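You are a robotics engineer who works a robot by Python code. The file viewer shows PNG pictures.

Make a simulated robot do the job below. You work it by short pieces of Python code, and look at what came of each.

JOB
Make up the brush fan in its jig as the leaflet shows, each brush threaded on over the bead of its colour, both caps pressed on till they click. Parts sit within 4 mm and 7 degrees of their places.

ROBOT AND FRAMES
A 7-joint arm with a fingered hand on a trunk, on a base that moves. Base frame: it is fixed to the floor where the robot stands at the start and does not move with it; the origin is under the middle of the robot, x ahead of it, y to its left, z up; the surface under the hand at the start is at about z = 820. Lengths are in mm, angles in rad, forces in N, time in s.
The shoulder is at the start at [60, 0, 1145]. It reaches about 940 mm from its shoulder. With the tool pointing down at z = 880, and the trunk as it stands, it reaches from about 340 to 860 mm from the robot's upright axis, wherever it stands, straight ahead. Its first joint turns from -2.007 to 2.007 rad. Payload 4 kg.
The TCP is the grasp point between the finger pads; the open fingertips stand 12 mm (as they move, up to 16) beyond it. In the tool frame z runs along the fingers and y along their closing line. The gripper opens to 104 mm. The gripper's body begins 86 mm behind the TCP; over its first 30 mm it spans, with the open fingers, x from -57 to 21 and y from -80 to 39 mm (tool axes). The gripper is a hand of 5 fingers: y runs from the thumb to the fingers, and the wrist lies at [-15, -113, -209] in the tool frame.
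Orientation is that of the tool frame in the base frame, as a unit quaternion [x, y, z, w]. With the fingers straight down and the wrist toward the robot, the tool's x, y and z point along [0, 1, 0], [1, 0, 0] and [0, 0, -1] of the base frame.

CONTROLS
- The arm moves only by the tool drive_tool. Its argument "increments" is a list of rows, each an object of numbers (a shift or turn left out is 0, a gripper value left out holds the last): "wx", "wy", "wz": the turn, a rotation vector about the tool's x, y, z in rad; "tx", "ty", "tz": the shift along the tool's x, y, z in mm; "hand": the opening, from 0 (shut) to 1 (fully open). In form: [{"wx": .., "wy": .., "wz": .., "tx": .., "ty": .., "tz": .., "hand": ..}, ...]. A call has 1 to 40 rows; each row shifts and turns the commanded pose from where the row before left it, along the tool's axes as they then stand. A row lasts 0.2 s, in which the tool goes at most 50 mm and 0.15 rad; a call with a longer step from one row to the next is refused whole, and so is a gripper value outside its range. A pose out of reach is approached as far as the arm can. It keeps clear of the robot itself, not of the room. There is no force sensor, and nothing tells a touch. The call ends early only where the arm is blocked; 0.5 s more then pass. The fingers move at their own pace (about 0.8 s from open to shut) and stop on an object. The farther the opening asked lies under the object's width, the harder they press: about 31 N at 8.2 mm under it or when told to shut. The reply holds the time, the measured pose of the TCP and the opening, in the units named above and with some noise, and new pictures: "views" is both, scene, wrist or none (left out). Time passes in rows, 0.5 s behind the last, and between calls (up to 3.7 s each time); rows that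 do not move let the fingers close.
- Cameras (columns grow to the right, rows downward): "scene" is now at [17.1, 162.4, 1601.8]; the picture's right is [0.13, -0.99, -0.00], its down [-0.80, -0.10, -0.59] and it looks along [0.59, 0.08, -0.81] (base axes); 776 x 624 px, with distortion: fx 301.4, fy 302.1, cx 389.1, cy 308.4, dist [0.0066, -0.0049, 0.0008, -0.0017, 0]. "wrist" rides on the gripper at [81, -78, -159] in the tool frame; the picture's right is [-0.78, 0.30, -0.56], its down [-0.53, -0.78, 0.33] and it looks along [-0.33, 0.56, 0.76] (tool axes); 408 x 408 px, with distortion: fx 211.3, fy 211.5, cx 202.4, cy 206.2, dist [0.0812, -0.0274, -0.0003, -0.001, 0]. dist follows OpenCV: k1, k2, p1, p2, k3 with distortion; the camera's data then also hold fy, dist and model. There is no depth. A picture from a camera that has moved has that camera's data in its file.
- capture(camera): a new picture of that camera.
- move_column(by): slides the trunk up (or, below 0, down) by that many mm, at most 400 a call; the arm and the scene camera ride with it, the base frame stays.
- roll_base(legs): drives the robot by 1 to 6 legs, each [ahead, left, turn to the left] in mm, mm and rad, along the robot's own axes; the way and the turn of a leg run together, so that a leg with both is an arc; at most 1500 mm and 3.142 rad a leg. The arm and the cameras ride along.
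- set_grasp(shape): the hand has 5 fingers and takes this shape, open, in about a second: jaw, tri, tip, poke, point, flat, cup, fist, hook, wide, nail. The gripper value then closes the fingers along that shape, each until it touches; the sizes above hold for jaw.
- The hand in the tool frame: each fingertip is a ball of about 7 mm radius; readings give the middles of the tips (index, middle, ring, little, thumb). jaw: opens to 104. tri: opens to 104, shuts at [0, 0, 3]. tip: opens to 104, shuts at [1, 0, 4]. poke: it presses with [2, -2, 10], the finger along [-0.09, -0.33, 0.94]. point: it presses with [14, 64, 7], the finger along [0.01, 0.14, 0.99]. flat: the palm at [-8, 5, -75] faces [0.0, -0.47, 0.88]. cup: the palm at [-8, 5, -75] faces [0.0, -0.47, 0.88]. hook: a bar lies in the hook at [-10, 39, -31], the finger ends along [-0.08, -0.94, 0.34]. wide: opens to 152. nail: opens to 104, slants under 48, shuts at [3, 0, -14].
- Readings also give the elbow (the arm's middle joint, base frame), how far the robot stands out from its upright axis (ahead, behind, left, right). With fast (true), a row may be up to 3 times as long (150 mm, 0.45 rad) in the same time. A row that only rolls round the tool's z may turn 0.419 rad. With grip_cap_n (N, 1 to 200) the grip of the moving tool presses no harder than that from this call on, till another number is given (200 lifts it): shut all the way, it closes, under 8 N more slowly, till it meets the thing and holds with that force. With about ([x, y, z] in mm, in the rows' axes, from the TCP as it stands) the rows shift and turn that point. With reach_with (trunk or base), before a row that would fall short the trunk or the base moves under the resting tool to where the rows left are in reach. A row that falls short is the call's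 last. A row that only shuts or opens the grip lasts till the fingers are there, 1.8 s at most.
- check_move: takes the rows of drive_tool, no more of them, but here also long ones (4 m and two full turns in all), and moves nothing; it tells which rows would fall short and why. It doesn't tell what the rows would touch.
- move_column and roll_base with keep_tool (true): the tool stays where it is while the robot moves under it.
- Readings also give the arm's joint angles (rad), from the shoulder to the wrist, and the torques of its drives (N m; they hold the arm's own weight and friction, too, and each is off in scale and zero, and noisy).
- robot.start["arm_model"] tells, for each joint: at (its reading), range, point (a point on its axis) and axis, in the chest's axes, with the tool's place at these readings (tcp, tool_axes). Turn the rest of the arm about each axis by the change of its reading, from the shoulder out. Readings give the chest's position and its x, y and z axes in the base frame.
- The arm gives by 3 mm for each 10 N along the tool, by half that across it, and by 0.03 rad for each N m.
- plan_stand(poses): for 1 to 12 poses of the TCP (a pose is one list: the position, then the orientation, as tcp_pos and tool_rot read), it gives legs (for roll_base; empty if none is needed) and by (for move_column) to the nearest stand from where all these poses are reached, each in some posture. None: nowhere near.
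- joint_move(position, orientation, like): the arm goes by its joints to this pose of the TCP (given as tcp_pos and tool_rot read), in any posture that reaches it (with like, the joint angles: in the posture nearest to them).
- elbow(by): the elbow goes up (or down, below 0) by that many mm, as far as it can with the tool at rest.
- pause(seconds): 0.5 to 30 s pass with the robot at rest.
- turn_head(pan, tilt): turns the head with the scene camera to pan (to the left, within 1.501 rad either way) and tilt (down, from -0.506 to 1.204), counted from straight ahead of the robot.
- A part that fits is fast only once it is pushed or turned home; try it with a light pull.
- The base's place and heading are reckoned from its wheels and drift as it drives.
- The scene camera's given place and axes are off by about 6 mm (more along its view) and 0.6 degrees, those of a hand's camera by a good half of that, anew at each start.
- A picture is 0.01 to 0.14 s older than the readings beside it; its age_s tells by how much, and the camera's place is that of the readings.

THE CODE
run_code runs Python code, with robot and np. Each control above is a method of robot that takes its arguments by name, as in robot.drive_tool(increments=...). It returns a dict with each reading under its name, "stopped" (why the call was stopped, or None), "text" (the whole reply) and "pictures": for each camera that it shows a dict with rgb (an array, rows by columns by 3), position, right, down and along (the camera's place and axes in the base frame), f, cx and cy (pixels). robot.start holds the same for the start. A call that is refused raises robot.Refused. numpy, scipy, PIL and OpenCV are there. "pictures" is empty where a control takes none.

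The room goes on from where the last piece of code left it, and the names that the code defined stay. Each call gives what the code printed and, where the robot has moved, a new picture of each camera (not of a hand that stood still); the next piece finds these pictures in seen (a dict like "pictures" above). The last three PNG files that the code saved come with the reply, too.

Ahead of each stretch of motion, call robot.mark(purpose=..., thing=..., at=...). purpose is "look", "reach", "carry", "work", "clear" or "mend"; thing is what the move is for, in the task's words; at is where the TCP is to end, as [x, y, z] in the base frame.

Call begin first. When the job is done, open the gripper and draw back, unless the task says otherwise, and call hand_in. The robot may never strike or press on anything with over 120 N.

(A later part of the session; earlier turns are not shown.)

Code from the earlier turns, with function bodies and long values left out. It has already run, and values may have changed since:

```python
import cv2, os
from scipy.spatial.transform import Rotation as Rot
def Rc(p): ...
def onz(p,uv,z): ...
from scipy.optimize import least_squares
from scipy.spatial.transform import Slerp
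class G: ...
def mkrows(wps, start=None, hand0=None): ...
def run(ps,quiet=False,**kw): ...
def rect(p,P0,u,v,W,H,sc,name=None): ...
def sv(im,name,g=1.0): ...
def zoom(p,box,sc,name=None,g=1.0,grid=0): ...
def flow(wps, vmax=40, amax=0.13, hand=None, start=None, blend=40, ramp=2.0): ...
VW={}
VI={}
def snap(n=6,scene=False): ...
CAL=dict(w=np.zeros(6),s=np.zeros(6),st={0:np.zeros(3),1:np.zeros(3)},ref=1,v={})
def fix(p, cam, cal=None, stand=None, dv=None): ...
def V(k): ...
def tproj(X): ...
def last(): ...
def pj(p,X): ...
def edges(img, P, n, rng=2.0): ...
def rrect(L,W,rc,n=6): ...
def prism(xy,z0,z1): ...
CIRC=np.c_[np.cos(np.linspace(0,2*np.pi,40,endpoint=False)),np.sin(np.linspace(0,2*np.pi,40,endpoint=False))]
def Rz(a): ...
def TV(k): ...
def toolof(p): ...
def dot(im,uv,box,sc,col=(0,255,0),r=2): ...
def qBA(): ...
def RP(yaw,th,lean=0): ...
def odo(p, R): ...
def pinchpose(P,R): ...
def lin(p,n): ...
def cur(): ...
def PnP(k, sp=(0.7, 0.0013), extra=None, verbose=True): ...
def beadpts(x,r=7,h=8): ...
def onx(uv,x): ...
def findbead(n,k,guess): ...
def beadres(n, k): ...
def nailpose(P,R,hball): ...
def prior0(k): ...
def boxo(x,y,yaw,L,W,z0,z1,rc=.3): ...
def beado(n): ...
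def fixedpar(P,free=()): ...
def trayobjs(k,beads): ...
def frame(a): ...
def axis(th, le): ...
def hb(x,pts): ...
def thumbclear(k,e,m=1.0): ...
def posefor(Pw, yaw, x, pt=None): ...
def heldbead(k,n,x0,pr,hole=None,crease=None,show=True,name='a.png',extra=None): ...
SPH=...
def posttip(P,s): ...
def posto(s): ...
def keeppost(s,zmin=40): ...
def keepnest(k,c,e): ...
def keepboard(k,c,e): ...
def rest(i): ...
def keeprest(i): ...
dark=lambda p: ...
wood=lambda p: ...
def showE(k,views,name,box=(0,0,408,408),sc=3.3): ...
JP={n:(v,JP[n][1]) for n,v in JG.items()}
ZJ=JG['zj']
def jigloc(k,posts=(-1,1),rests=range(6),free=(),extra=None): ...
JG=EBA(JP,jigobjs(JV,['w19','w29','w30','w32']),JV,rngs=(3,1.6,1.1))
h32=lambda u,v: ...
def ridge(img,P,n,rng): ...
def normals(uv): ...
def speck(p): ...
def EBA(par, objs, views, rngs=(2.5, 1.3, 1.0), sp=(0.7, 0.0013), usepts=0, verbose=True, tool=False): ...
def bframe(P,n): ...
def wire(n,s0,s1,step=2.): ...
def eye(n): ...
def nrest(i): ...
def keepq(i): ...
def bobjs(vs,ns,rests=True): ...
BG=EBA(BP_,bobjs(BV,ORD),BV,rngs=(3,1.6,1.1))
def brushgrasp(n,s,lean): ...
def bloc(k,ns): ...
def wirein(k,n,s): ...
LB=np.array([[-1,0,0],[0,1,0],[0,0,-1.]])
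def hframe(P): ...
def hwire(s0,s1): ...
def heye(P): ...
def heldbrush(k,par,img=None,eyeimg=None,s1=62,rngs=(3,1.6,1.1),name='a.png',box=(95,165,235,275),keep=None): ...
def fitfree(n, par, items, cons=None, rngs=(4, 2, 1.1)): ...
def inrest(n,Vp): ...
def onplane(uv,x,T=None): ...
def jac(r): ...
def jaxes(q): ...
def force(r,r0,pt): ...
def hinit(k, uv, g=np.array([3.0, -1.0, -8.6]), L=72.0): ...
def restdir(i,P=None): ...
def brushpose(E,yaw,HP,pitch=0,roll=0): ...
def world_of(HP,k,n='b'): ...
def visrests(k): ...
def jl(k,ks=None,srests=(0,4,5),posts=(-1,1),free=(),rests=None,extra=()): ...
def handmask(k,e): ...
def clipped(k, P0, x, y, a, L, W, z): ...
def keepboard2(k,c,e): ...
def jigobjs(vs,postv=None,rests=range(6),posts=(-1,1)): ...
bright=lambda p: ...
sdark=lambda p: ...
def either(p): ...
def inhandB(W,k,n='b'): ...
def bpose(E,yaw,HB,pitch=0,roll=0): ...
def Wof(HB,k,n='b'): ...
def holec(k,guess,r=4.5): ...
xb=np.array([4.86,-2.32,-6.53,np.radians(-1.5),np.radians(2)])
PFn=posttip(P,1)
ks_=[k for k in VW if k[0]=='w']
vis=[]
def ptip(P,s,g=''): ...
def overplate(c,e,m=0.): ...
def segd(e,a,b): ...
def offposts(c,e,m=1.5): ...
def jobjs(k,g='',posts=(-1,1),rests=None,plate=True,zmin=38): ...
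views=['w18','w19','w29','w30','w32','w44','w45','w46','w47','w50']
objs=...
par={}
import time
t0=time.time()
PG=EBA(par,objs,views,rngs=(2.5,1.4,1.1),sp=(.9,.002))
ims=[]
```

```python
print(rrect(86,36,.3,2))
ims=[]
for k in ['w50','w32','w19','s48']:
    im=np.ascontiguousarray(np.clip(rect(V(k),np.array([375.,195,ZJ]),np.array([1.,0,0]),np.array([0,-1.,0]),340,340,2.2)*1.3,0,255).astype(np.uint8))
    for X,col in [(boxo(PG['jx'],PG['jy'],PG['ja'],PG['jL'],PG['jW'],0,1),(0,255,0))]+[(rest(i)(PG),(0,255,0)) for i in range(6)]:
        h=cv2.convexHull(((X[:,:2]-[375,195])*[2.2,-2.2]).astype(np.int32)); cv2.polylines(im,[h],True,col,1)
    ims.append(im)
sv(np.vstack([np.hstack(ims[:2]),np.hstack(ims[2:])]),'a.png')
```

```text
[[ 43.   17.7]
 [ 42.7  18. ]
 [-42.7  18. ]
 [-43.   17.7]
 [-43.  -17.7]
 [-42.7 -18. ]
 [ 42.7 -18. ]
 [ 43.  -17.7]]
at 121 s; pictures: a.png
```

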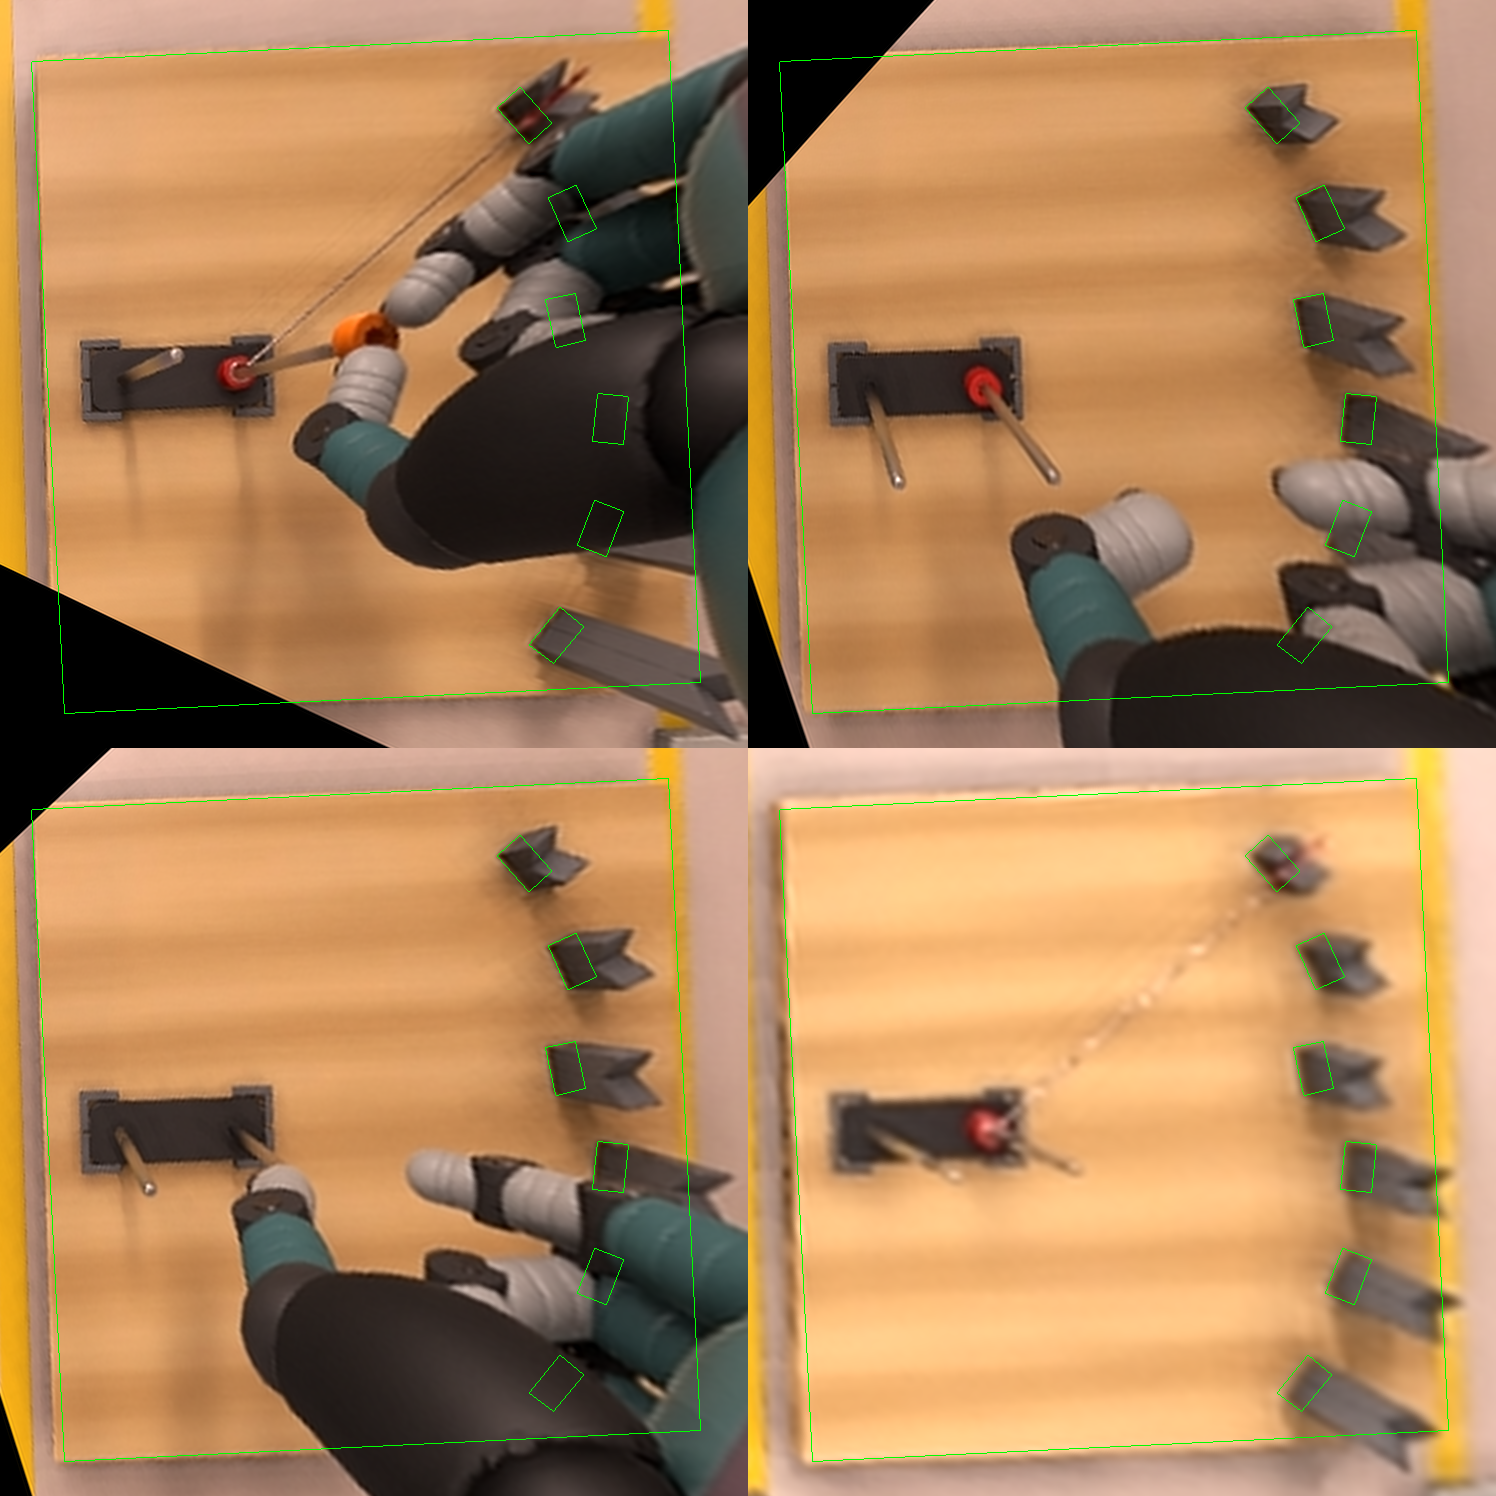

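```python
def sil(c,X,step=1.5):
    d=X-c['position']; z=d@c['along']; q=np.c_[d@c['right']/z,d@c['down']/z]*c['f']
    h=cv2.convexHull(q.astype(np.float32),returnPoints=False).ravel(); h2=np.r_[h,h[:1]]
    L=np.r_[0,np.cumsum(np.linalg.norm(np.diff(q[h2],axis=0),axis=1))]; s=np.arange(step/2,L[-1],step)
    i=np.clip(np.searchsorted(L,s,side='right')-1,0,len(h)-1); u=(s-L[i])/(L[i+1]-L[i]+1e-12); i0,i1=h2[i],h2[i+1]
    t=(u/z[i1])/(u/z[i1]+(1-u)/z[i0]); Y=X[i0]+(X[i1]-X[i0])*t[:,None]; Q=pj(c,Y)
    D=X[i1]-X[i0]; D/=np.linalg.norm(D,axis=1,keepdims=True)+1e-12; T=pj(c,Y+D*.05)-Q; T/=np.linalg.norm(T,axis=1,keepdims=True)+1e-12
    n=np.c_[T[:,1],-T[:,0]]; qq=q[i0]+(q[i1]-q[i0])*u[:,None]; n*=np.sign(((qq-q[h].mean(0))*n).sum(1))[:,None]
    return Q,n,(i0,i1,t),np.linalg.norm(qq,axis=1)<1.35*c['f']
def EBA(par,objs,views,rngs=(2.5,1.3,1.0),sp=(0.7,0.0013),usepts=0,verbose=True,tool=False,extra=None):
    fx={n:v[0] for n,v in par.items() if v[1]<=1e-3}; names=[n for n in par if n not in fx]
    x0=np.array([par[n][0] for n in names],float); sg=np.array([par[n][1] for n in names],float); nP=len(names)
    nv=0 if tool else len(views)
    m0=np.concatenate([prior0(k) if k[0]=='w' else np.zeros(6) for k in views])[:6*nv]; sv_=np.tile(np.repeat(sp,3),nv)
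    x=np.r_[x0,np.concatenate([CAL['v'].get(k,np.zeros(6)) for k in views])[:6*nv]]
    base={k:(TV(k) if tool else fix(VW[k],k[0],stand=VI[k]['stand'])) for k in views}; M0={k:Rc(base[k]) for k in views}; cache={}
    def image(f,k):
        if (id(f),k) not in cache: cache[id(f),k]=f(VW[k])
        return cache[id(f),k]
    def cam(x,j):
        k=views[j]
        if tool: return base[k]
        dv=x[nP+6*j:nP+6*j+6]; q=dict(base[k]); q['position']=base[k]['position']+dv[:3]; q['right'],q['down'],q['along']=(cv2.Rodrigues(dv[3:])[0]@M0[k]).T; return q
    for rg in rngs:
        P={**fx,**dict(zip(names,x))}; E=[]
        for i,o in enumerate(objs):
          for k in o[2]:
            if k not in views: continue
            j=views.index(k); c=cam(x,j); X=o[0](P); d=X-c['position']
            if len(o)>4:
                Q=pj(c,X); n=normals(Q); e,g=ridge(image(o[1],k),Q,n,rg); ok=(d@c['along'])/np.linalg.norm(d,axis=1)>.55; A=(np.arange(len(X)),np.arange(len(X)),np.zeros(len(X))); thr,pc,sig=.3,85,o[5]
            else:
                if (d@c['along']).min()<15: continue
                Q,n,A,ok=sil(c,X,1.5 if k[0]=='w' else 1.); Q=np.clip(Q,-5,2000); e,g=edges(image(o[1],k),Q,n,rg); thr,pc,sig=.4,80,.3
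            if k[0]=='w' and ok.any(): ok[ok]&=handmask(k,e[ok])
            if o[3] is not None and ok.any(): ok[ok]&=o[3](k,c,e[ok])
            if ok.sum()<4: continue
            ok&=g>max(thr*np.percentile(g[ok],pc),1e-6,getattr(G,'gmin',0) if len(o)<5 else 0)
            if ok.sum()>3: E.append((i,j,e[ok],n[ok],max(1,np.sqrt(ok.sum()/25))*sig,[a[ok] for a in A]))
        used=sorted({q[0] for q in E})
        def f(x):
            P={**fx,**dict(zip(names,x))}; F={i:objs[i][0](P) for i in used}; r=[]
            for j in range(len(views)):
                Ej=[q for q in E if q[1]==j]
                if not Ej: continue
                Y=np.concatenate([F[q[0]][q[5][0]]*(1-q[5][2][:,None])+F[q[0]][q[5][1]]*q[5][2][:,None] for q in Ej]); U=pj(cam(x,j),Y); a=0
                for i,_,e,n,w,A in Ej:
                    r.append((((e-U[a:a+len(e)])*n).sum(1)-(P.get('bias',0) if len(objs[i])<5 else 0))/w); a+=len(e)
            return np.concatenate(r+[(x[:nP]-x0)/sg*1.5,(x[nP:]-m0)/sv_*1.5]+([extra(P)] if extra else []))
        xs=np.r_[sg,sv_]
        def J(x): f0=f(x); return np.array([(f(x+d)-f0)/d.sum() for d in np.diag(xs*1e-3)]).T
        r=least_squares(f,x,jac=J,loss='soft_l1',f_scale=1.5,x_scale=xs,max_nfev=10); x=r.x
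    if not tool:
        for j,k in enumerate(views): CAL['v'][k]=x[nP+6*j:nP+6*j+6].copy()
    P={**fx,**dict(zip(names,x))}; G.EE=[q[:5] for q in E]; G.res=r.fun
    G.cov=np.linalg.inv(r.jac.T@r.jac); G.sd=dict(zip(names,np.sqrt(np.diag(G.cov))))
    if verbose:
        print({n:round(float(P[n]),3) for n in names},'rms',np.sqrt(np.mean(r.fun**2)))
        if not tool:
            for k in views: print(k,'dv',CAL['v'][k]*[1,1,1,1e3,1e3,1e3],toolof(V(k))[0] if k[0]=='w' else '')
    return P
JG.update(na=.033,ja=.033,nW=36.,jy=25.); 
for i in range(6): JG['r%da'%i]=.033+(2.5-i)*.278
for k in views: CAL['v'].pop(k,None)
objs=[]
for k in views:
    g={'w18':'A','w19':'A','w29':'A','w30':'A','w32':'B','w44':'B','w47':'C','w50':'C'}.get(k)
    objs+=jobjs(k,g or '',posts=() if g is None else ((-1,) if k=='w18' else (-1,1)))
par={n:(v,1e-3 if n in('px','py','pa') else (.02 if n[-1]=='a' else 1.5)) for n,v in JG.items()}
par['bias']=(0,.1); par['ps']=(25.,.05); par['pr']=(2.5,.05); par['pW']=(28,.3); par['nH']=(3,.3); par['zj']=(JG['zj'],.5); par['pH']=(78,1.5)
for g in 'ABC': par['px'+g]=(JG['px']-.6,1.5); par['py'+g]=(JG['py']+.3,1.5); par['pa'+g]=(.033,.03)
t0=time.time(); PG=EBA(par,objs,views,rngs=(3,2,1.4,1.1),sp=(.9,.002)); print(time.time()-t0)
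for g in 'ABC': print(g,ptip(PG,1,g),ptip(PG,-1,g))
showE('w50',views,'a.png',(40,130,330,360),4.8); showE('w47',views,'b.png',(0,120,320,408),4.2)
```

```text
{'zj': 839.85, 'bias': -0.023, 'nx': 454.862, 'ny': 22.736, 'na': 0.032, 'nL': 86.796, 'nW': 36.716, 'nH': 2.877, 'rW': 22.117, 'rT': 14.168, 'pH': 77.82, 'pr': 2.492, 'ps': 24.995, 'jx': 539.831, 'jy': 25.831, 'ja': 0.033, 'jL': 289.517, 'jW': 298.307, 'r0x': 613.108, 'r0y': 142.727, 'r0a': 0.727, 'r0h': 19.38, 'r1x': 634.675, 'r1y': 98.405, 'r1a': 0.452, 'r1h': 27.116, 'r2x': 631.601, 'r2y': 49.777, 'r2a': 0.172, 'r2h': 35.512, 'r3x': 651.671, 'r3y': 5.024, 'r3a': -0.107, 'r3h': 43.617, 'r4x': 647.318, 'r4y': -44.584, 'r4a': -0.38, 'r4h': 52.947, 'r5x': 628.954, 'r5y': -93.51, 'r5a': -0.671, 'r5h': 60.445, 'pW': 27.931, 'pxA': 454.486, 'pyA': 22.111, 'paA': 0.037, 'pxB': 454.278, 'pyB': 22.351, 'paB': 0.031, 'pxC': 454.279, 'pyC': 23.144, 'paC': 0.044} rms 0.37320007587525245
w18 dv [-0.59 -0.65  0.05 -0.17 -0.69  0.29] [457.99  40.05 913.92]
w19 dv [-0.24  0.25  0.07  1.51 -0.63 -0.18] [476.88  36.72 965.64]
w29 dv [-0.07  0.75 -0.3  -1.29 -1.48 -0.84] [490.24   8.57 956.78]
w30 dv [ 0.72 -0.66 -0.49 -0.66 -0.56 -0.26] [480.48  16.04 923.17]
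w32 dv [-0.42  0.01 -1.37 -0.61 -0.68  0.38] [491.06  47.12 968.87]
w44 dv [-0.15 -2.09  0.97  0.43  1.82 -0.49] [531.66  72.06 932.94]
w45 dv [ 0.87 -1.58 -0.05  1.07  0.69 -1.17] [533.65  74.55 901.45]
w46 dv [ 0.94 -0.68  0.35  1.89  2.67 -0.08] [531.6   75.78 845.33]
w47 dv [ 0.27 -0.78  0.62  0.    1.9   1.16] [531.36  75.6  889.62]
w50 dv [ 0.1   0.25 -1.25  0.92 -1.05  1.23] [483.75  23.67 925.74]
23.596872091293335
A [479.46  23.03 917.67] [429.51  21.2  917.67]
B [479.26  23.12 917.67] [429.29  21.58 917.67]
C [479.25  24.24 917.67] [429.31  22.05 917.67]
at 121 s; pictures: a.png, b.png
```

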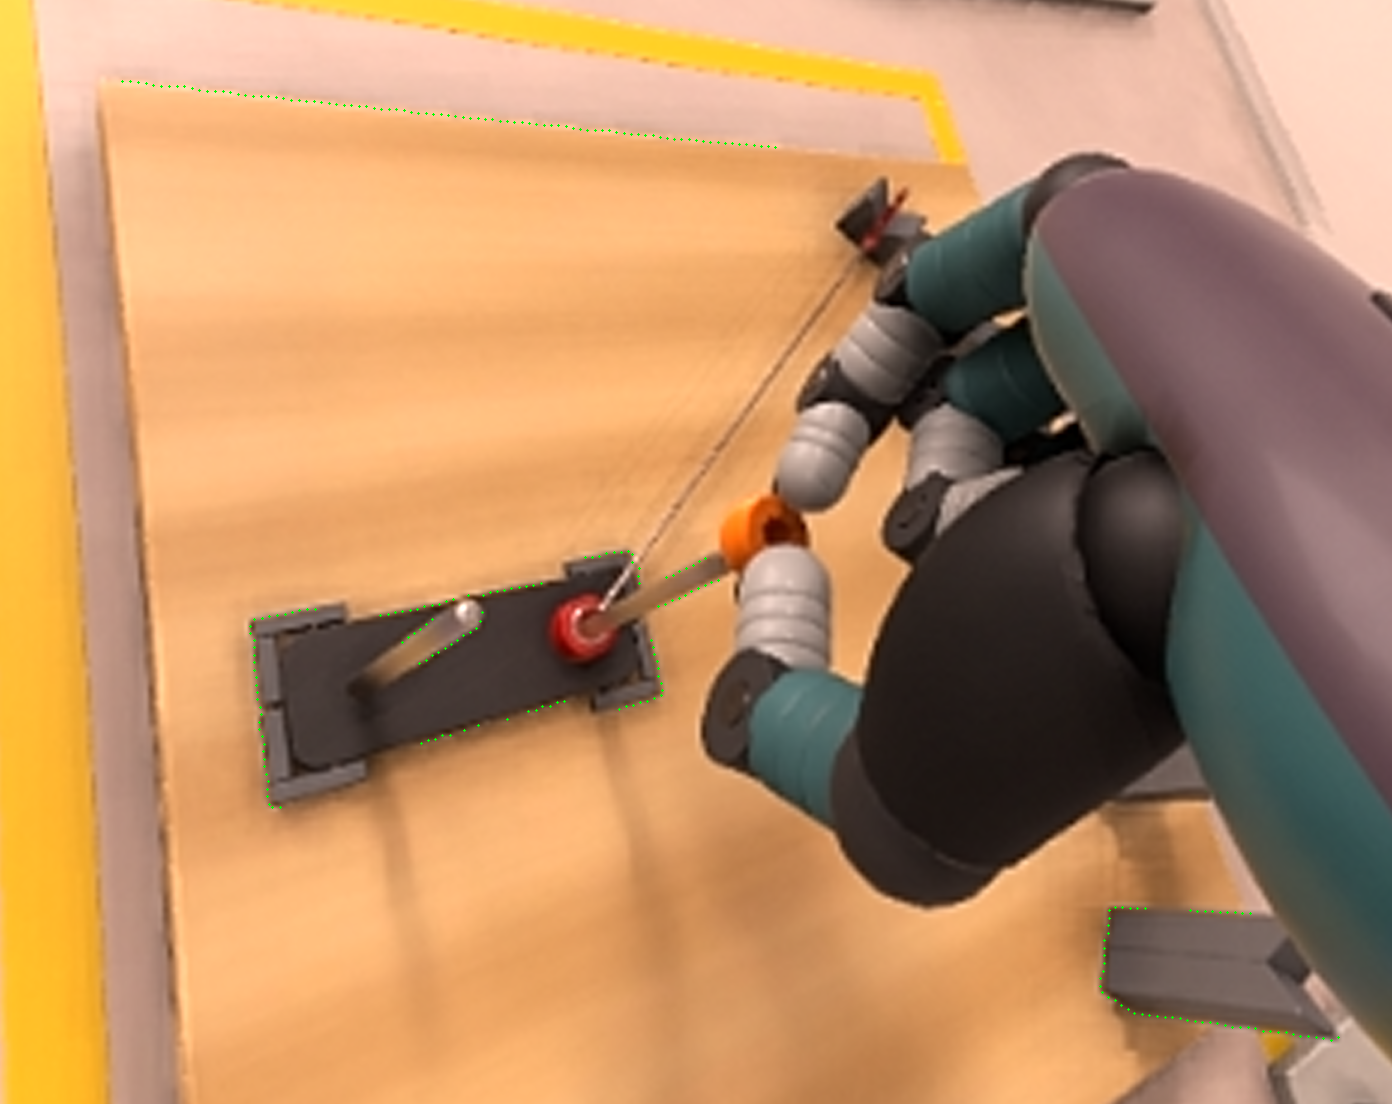

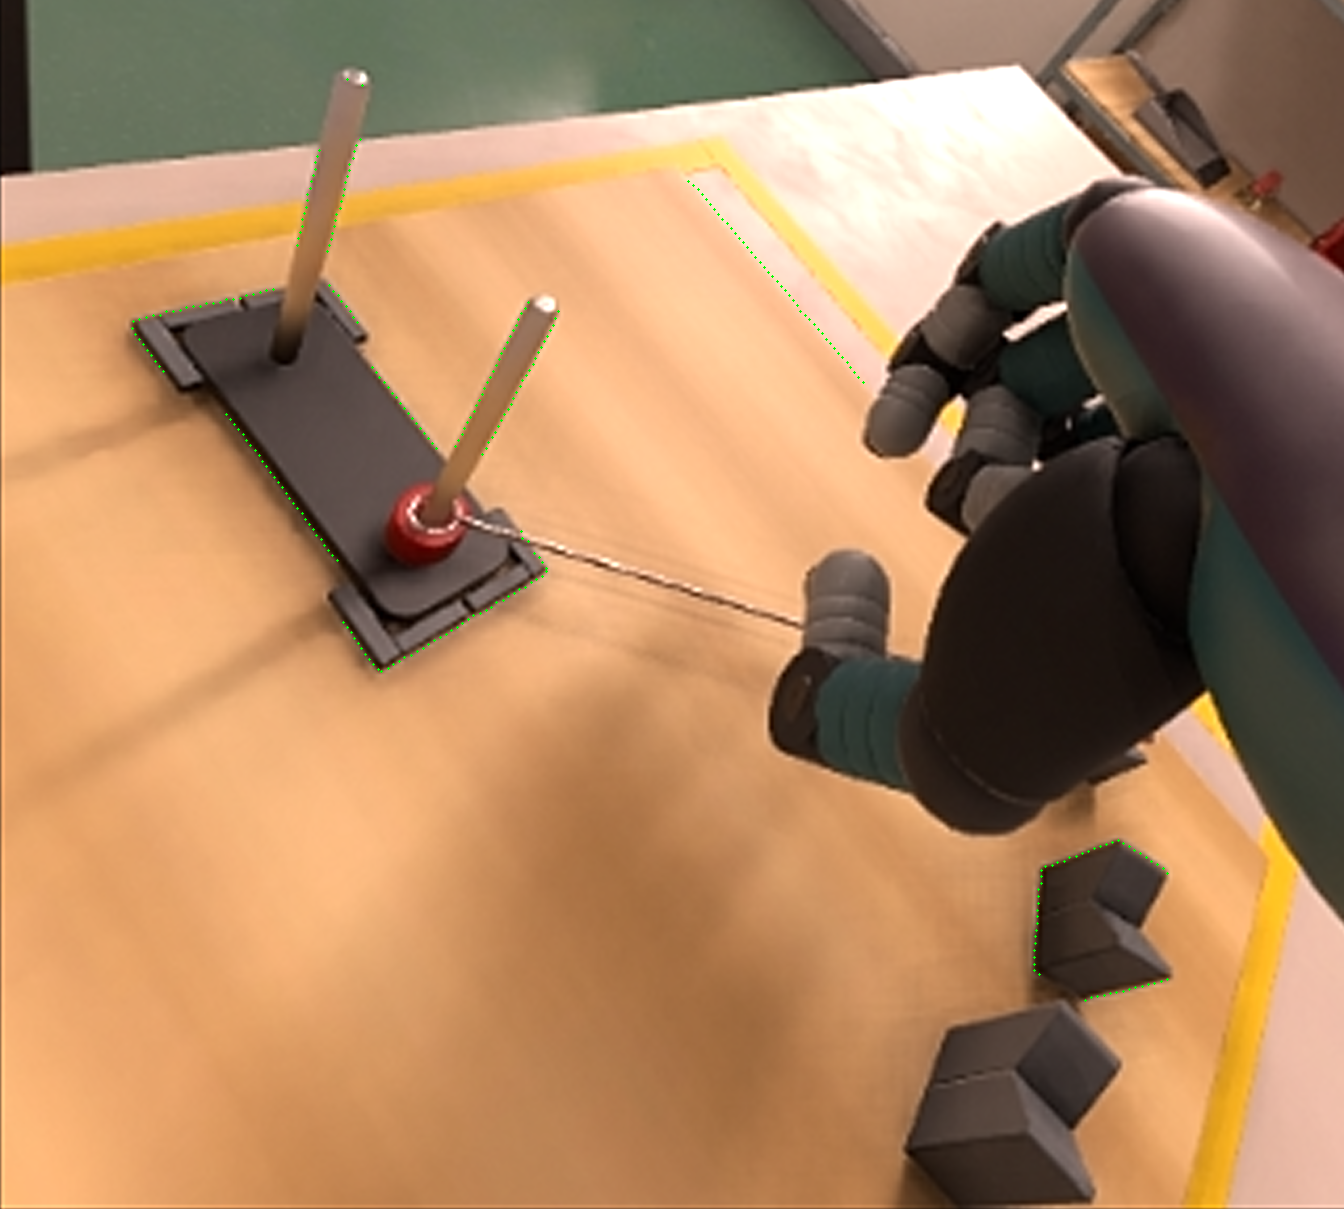

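```python
JG={n:float(v) for n,v in PG.items() if n[-1] not in 'ABC'}; JG.update(px=PG['pxC'],py=PG['pyC'],pa=PG['paC']); ZJ=JG['zj']
for n in JG: 
    if n in JP: JP[n]=(JG[n],JP[n][1])
def jl(k,ks=None,srests=(0,4,5),posts=(-1,1),free=('px','py','pa'),rests=None,extra=(),zmin=38,upd=False):
    CAL['v'].pop(k,None); vs=[k]+([ks] if ks else [])
    objs=jobjs(k,posts=posts,rests=rests,zmin=zmin)+(jobjs(ks,rests=srests,posts=()) if ks else [])+list(extra)
    par=fixedpar(JG)
    for n in free: par[n]=(JG[n],{'pa':.015}.get(n,.8))
    P=EBA(par,objs,vs,usepts=0,rngs=(3,1.6,1.1),sp=(.9,.0015),verbose=False)
    p,R=toolof(V(k)); print('tcp',p,'-cmd',p-G.cp,'dv',CAL['v'][k]*[1,1,1,1e3,1e3,1e3],{n:round(P[n]-JG[n],3) for n in free},'rms %.2f'%np.sqrt(np.mean(G.res**2)),'far post',posttip(P,1))
    if upd: JG.update({n:P[n] for n in free})
    return P
k='w50'; P=jl(k,'s50',srests=(0,1)); PFn=posttip(P,1)
p,R=toolof(V(k)); print('bead',p+R@xb[:3],'-post',p+R@xb[:3]-PFn, 'axis',R@axis(*xb[3:]))
box=(455,335,505,395); im=zoom(VW['s50'],box,20,None,1.1,10); dot(im,pj(V('s50'),np.r_[hb(xb,prism(CIRC[::3]*7,-4,4))@R.T+p,[PFn,PFn-[0,0,20],PFn-[0,0,40],posttip(P,-1)]]),box,20,r=2); sv(im,'b.png')
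```

```text
tcp [483.84  23.62 925.76] -cmd [-1.93  2.06 -0.74] dv [ 0.3   0.17 -1.16  1.08 -0.36  1.34] {'px': np.float64(0.177), 'py': np.float64(-0.039), 'pa': np.float64(-0.0)} rms 0.50 far post [479.43  24.18 917.67]
bead [478.66  24.17 932.43] -post [-0.77 -0.01 14.76] axis [ 0.02 -0.01  1.  ]
at 121 s; pictures: b.png
```

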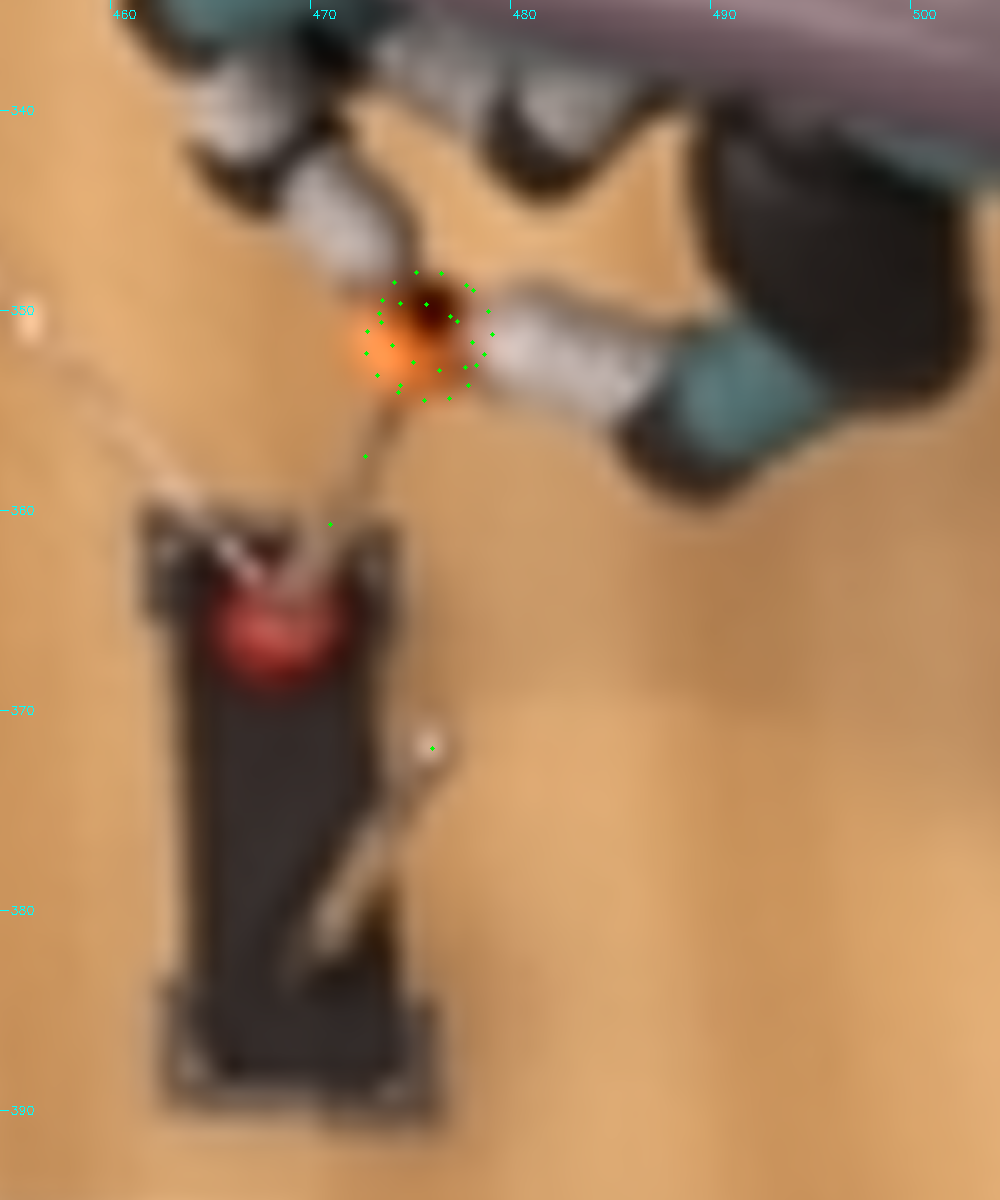

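```python
cur(); r0=G.last
qa,Ra=posefor(PFn+[0,0,8],np.radians(55),xb); qb=qa-[0,0,14]
run(mkrows([(qa,Ra,None,4),(qb,Ra,None,2.8)])); print(force(G.last,r0,(4,-2,-6)))
snap(n=4); k=last(); zoom(VW[k],(85,200,235,310),9,'a.png',1.5,10)
```

```text
t 122.4 stop None tcp [485.1, 24.0, 904.8] gap 7.3 q [0.876, 0.66, 0.513, 2.19, 0.965, 0.461, -2.316] tq [0.22, -17.63, 2.12, -1.95, 0.34, 0.59, -0.05]
   meas-cmd [ 0.37  0.41 -0.3 ] rot [3.16 0.58 1.07] mrad; chest [83.0, 43.1, 1145.7]
(array([ 0.84,  0.32, -1.46]), 2.2667243730920217)
view w51
at 122 s; pictures: scene, wrist, a.png
```

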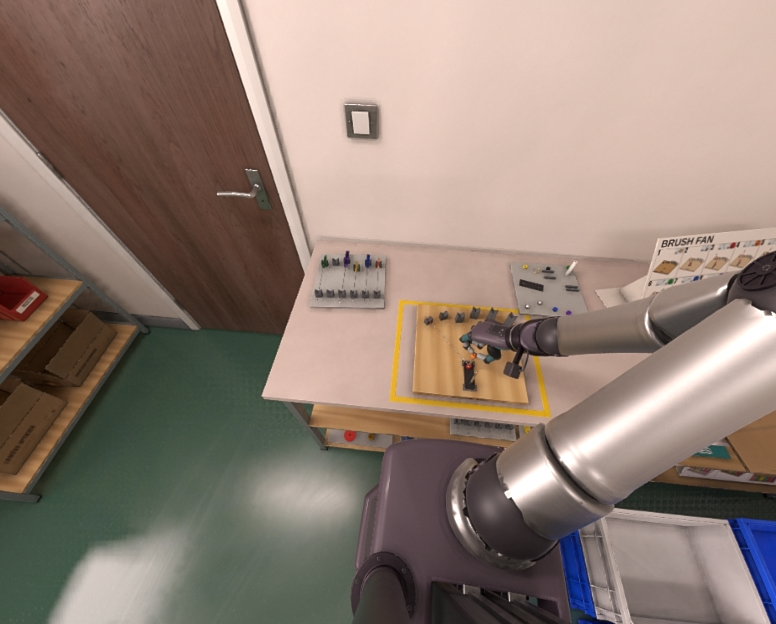

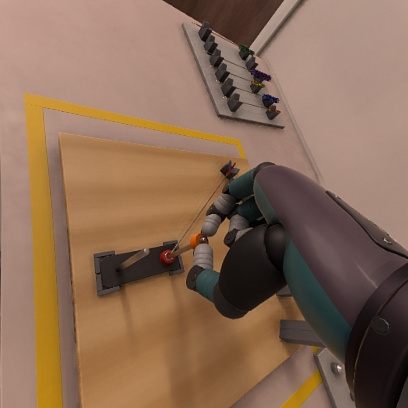

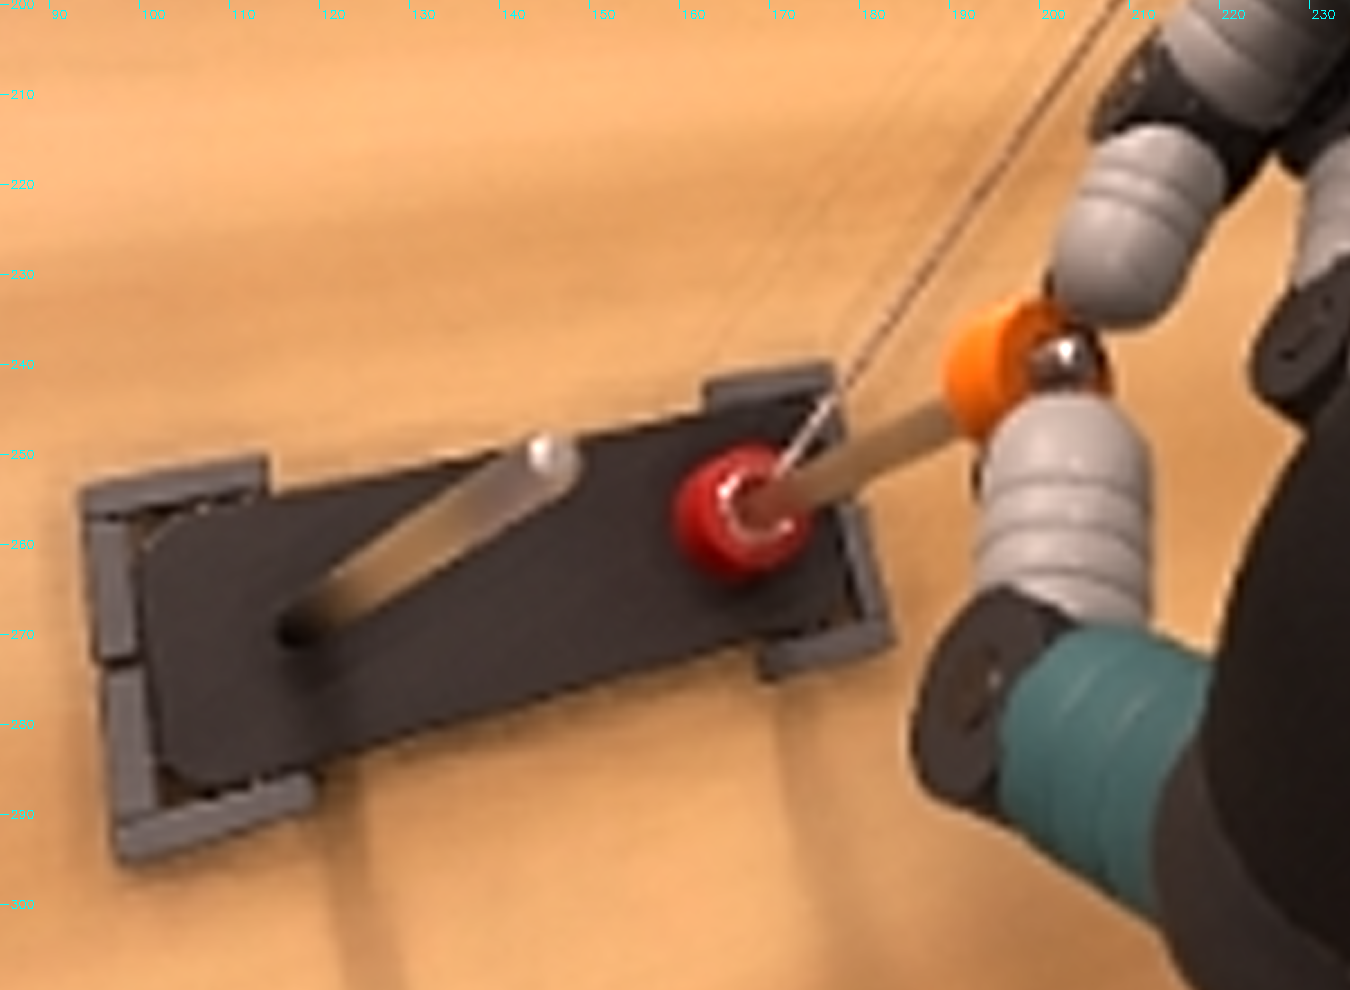

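```python
GP=np.array([2.5,-1.0,-9.7])
def wiregrasp(o,Rb_,s,lean,ah=.18,ph=.04):
    # hand pose that has the wire at GP, running the way it settles between the nails
    x=Rb_[:,0]; yaw=np.arctan2(x[1],x[0]); pit=np.arcsin(x[2])
    Rh=LB@Rz(ah)@Rot.from_rotvec([0,-ph,0]).as_matrix()
    Rw=Rz(yaw)@Rot.from_rotvec([0,-pit,0]).as_matrix()@Rot.from_rotvec([lean,0,0]).as_matrix(); R=Rw@Rh.T
    return o+x*s-R@GP,R
o,Rb_=bframe(BG,'orange'); qg,Rg=wiregrasp(o,Rb_,72,np.radians(2)); print(qg,Rg)
p0=G.cp.copy(); R0_=G.cR.copy()
robot.mark(purpose='clear',thing='orange bead',at=[float(v) for v in p0+[0,0,25]])
run([(p0,R0_,.2)],quiet=True)
robot.mark(purpose='reach',thing='orange brush',at=[float(v) for v in qg])
Rm=Slerp([0,1],Rot.from_matrix([R0_,Rg]))
run(flow([(p0+[0,0,36],R0_,.2),(p0+[35,35,42],Rm(.1).as_matrix(),.2),(qg+[-15,-20,60],Rg,.12),(qg+[0,0,14],Rg,.12)],vmax=42,blend=20,ramp=2.5))
snap(n=6,scene=True); k=last(); print(G.last['fingertips'][::4])
zoom(VW[k],(0,60,330,390),4,'a.png',1.4,20); zoom(VW['s'+k[1:]],(400,300,500,400),10,'b.png',1.2,10)
```

```text
[737.67 321.5  836.15] [[-1.    0.07 -0.04]
 [ 0.07  1.    0.03]
 [ 0.05  0.03 -1.  ]]
t 128.0 stop None tcp [738.9, 323.1, 850.2] gap 13.6 q [-0.136, 1.302, 0.286, 0.85, 0.489, 0.908, -1.587] tq [0.33, -36.04, 2.06, -5.22, 0.66, 0.17, -0.01]
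   meas-cmd [1.23 1.6  0.05] rot [-2.85 -6.59  2.72] mrad; chest [82.8, 43.2, 1145.9]
view w52
[[2.5, 14.5, -14.7], [1.7, -14.1, -15.1]]
at 128 s; pictures: scene, wrist, a.png, b.png
```

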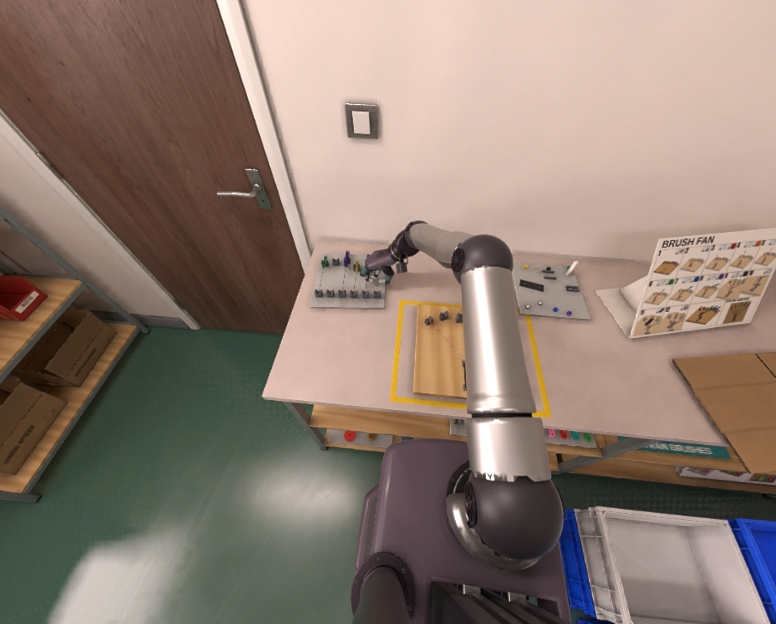

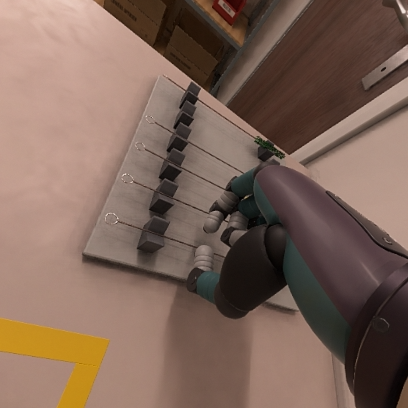

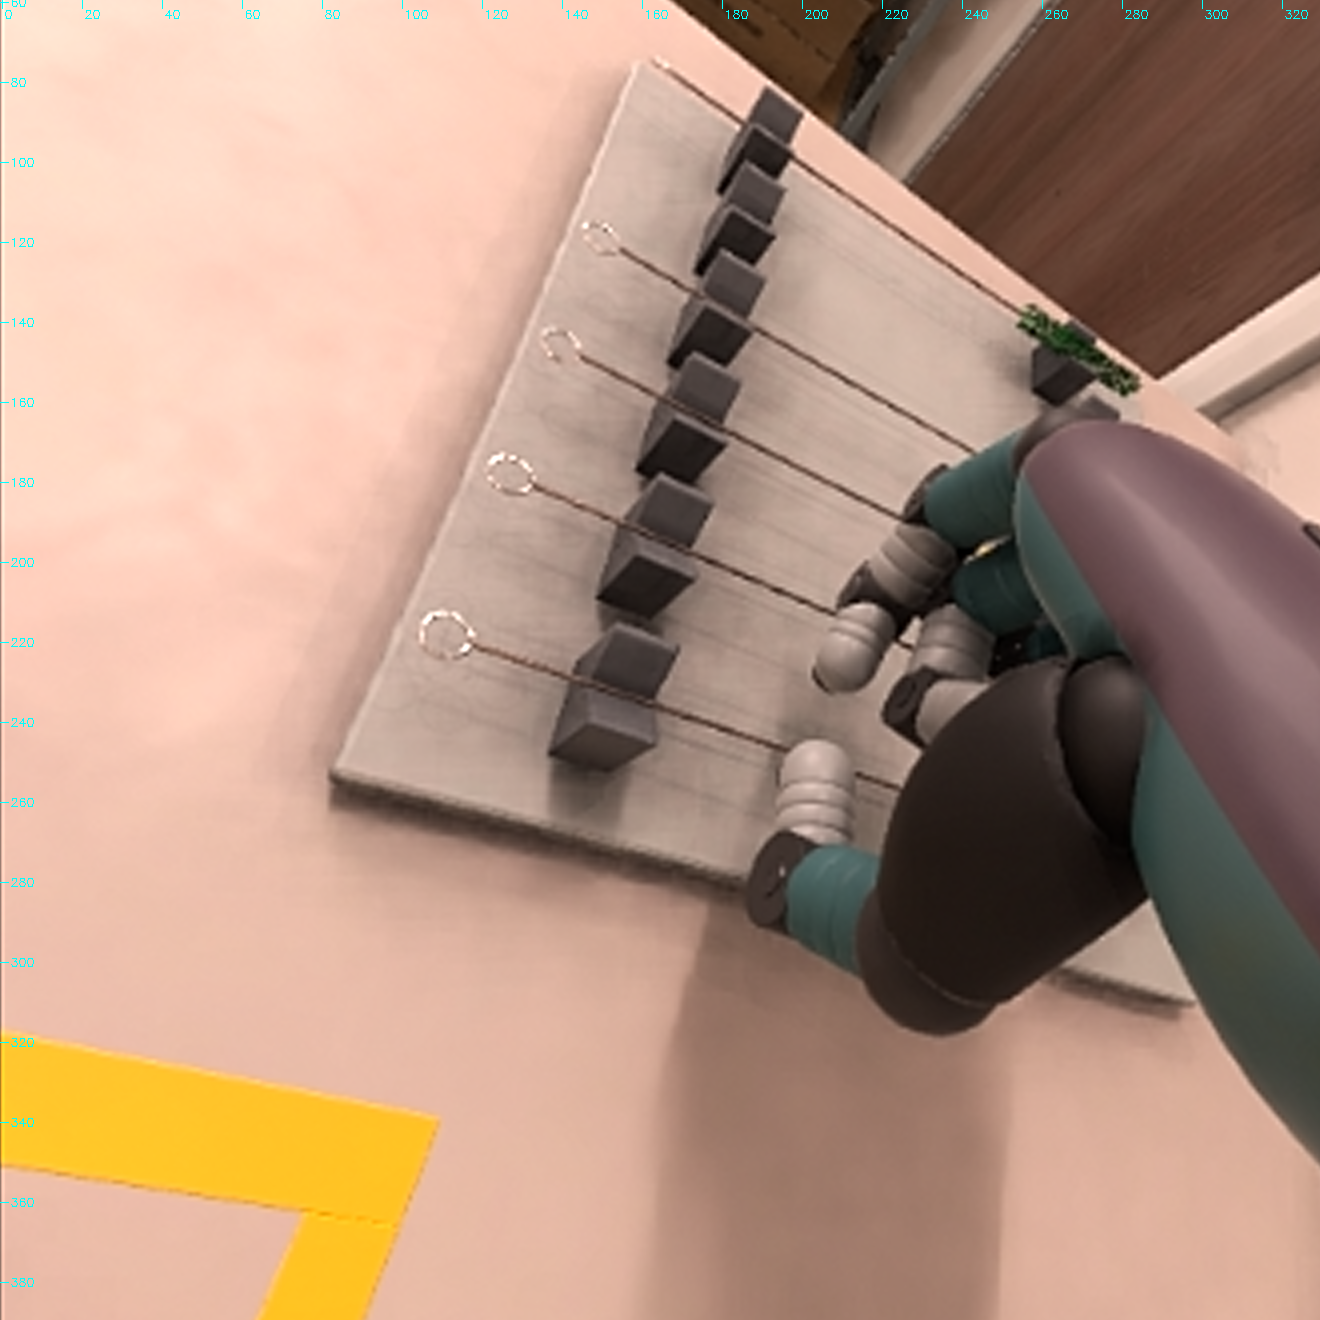

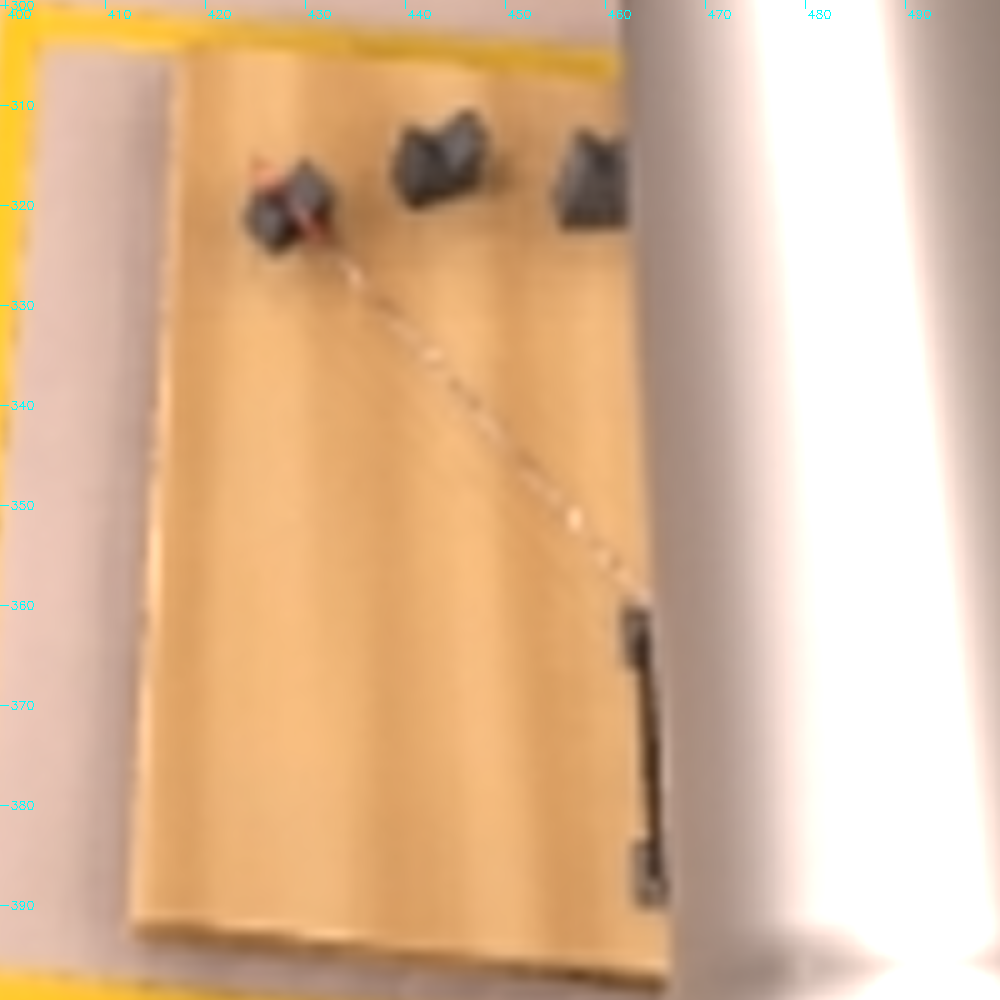

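```python
vb=['w33','w34','w38','w39','w52']
for k in vb: VI[k]['mask']=VI[k].get('mask',[])+[(tproj(VI[k]['r']['fingertips'][1])[0],(235,205),11)]
par={}
for n,v in BG.items():
    if n.startswith('red'): par[n]=(v,1e-3)
    elif n in('qa',): par[n]=(v,.01)
    elif n=='Re': par[n]=(4.25,.05)
    elif n=='bias': par[n]=(0,.1)
    elif n[0]=='q' or n=='zt': par[n]=(v,.7)
    else: par[n]=(v,{'x':1,'y':1,'z':.7,'a':.006,'p':.004,'r':.2}[n[-1]])
par['greenr']=(-.8,.3)
objs=[]
for n in ['purple','yellow','blue','orange','green']:
    vs=vb if n!='green' else ['w38','w39','w52']
    objs+=[(wire(n,8,22),dark,vs,None,'ridge',.2),(wire(n,52,135),dark,vs,None,'ridge',.2),(eye(n),speck,vs,None,'ridge',.4)]
objs+=[(nrest(i),dark,vb,keepq(i)) for i in range(6)]
BG2=EBA(par,objs,vb,rngs=(2.5,1.5,1.1),sp=(.9,.0015))
showE('w52',vb,'a.png',(80,60,280,280),6.5)
```

```text
{'Re': 4.21, 'bias': -0.06, 'zt': 827.803, 'qx': 0.527, 'qy': -0.838, 'qa': 0.113, 'qp': 38.257, 'qH': 25.415, 'qW': 22.369, 'qT': 14.311, 'greenx': 642.686, 'greeny': 501.771, 'greenz': 845.837, 'greena': 0.112, 'greenp': 0.003, 'greenr': -0.676, 'purplex': 650.659, 'purpley': 425.908, 'purplez': 845.698, 'purplea': 0.113, 'purplep': 0.003, 'purpler': 0.046, 'yellowx': 655.074, 'yellowy': 387.861, 'yellowz': 846.028, 'yellowa': 0.113, 'yellowp': -0.001, 'yellowr': -0.045, 'bluex': 659.099, 'bluey': 349.757, 'bluez': 846.099, 'bluea': 0.114, 'bluep': -0.001, 'bluer': 0.008, 'orangex': 663.486, 'orangey': 312.018, 'orangez': 845.374, 'orangea': 0.113, 'orangep': 0.0, 'oranger': 0.084} rms 0.8028723623430711
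w33 dv [-0.47 -0.32 -0.05  1.07 -0.45  0.47] [697.04 387.66 934.2 ]
w34 dv [ 0.18 -0.74  0.13  0.35  0.09 -0.73] [721.34 473.6  885.08]
w38 dv [ 1.31  0.3   0.06  1.03 -1.41 -0.07] [723.73 474.7  886.21]
w39 dv [ 0.61  0.15 -0.84  0.17  0.21  0.05] [723.17 477.24 848.42]
w52 dv [ 0.88 -0.31  1.73  0.06  0.56 -0.55] [738.51 322.4  851.07]
at 128 s; pictures: a.png
```

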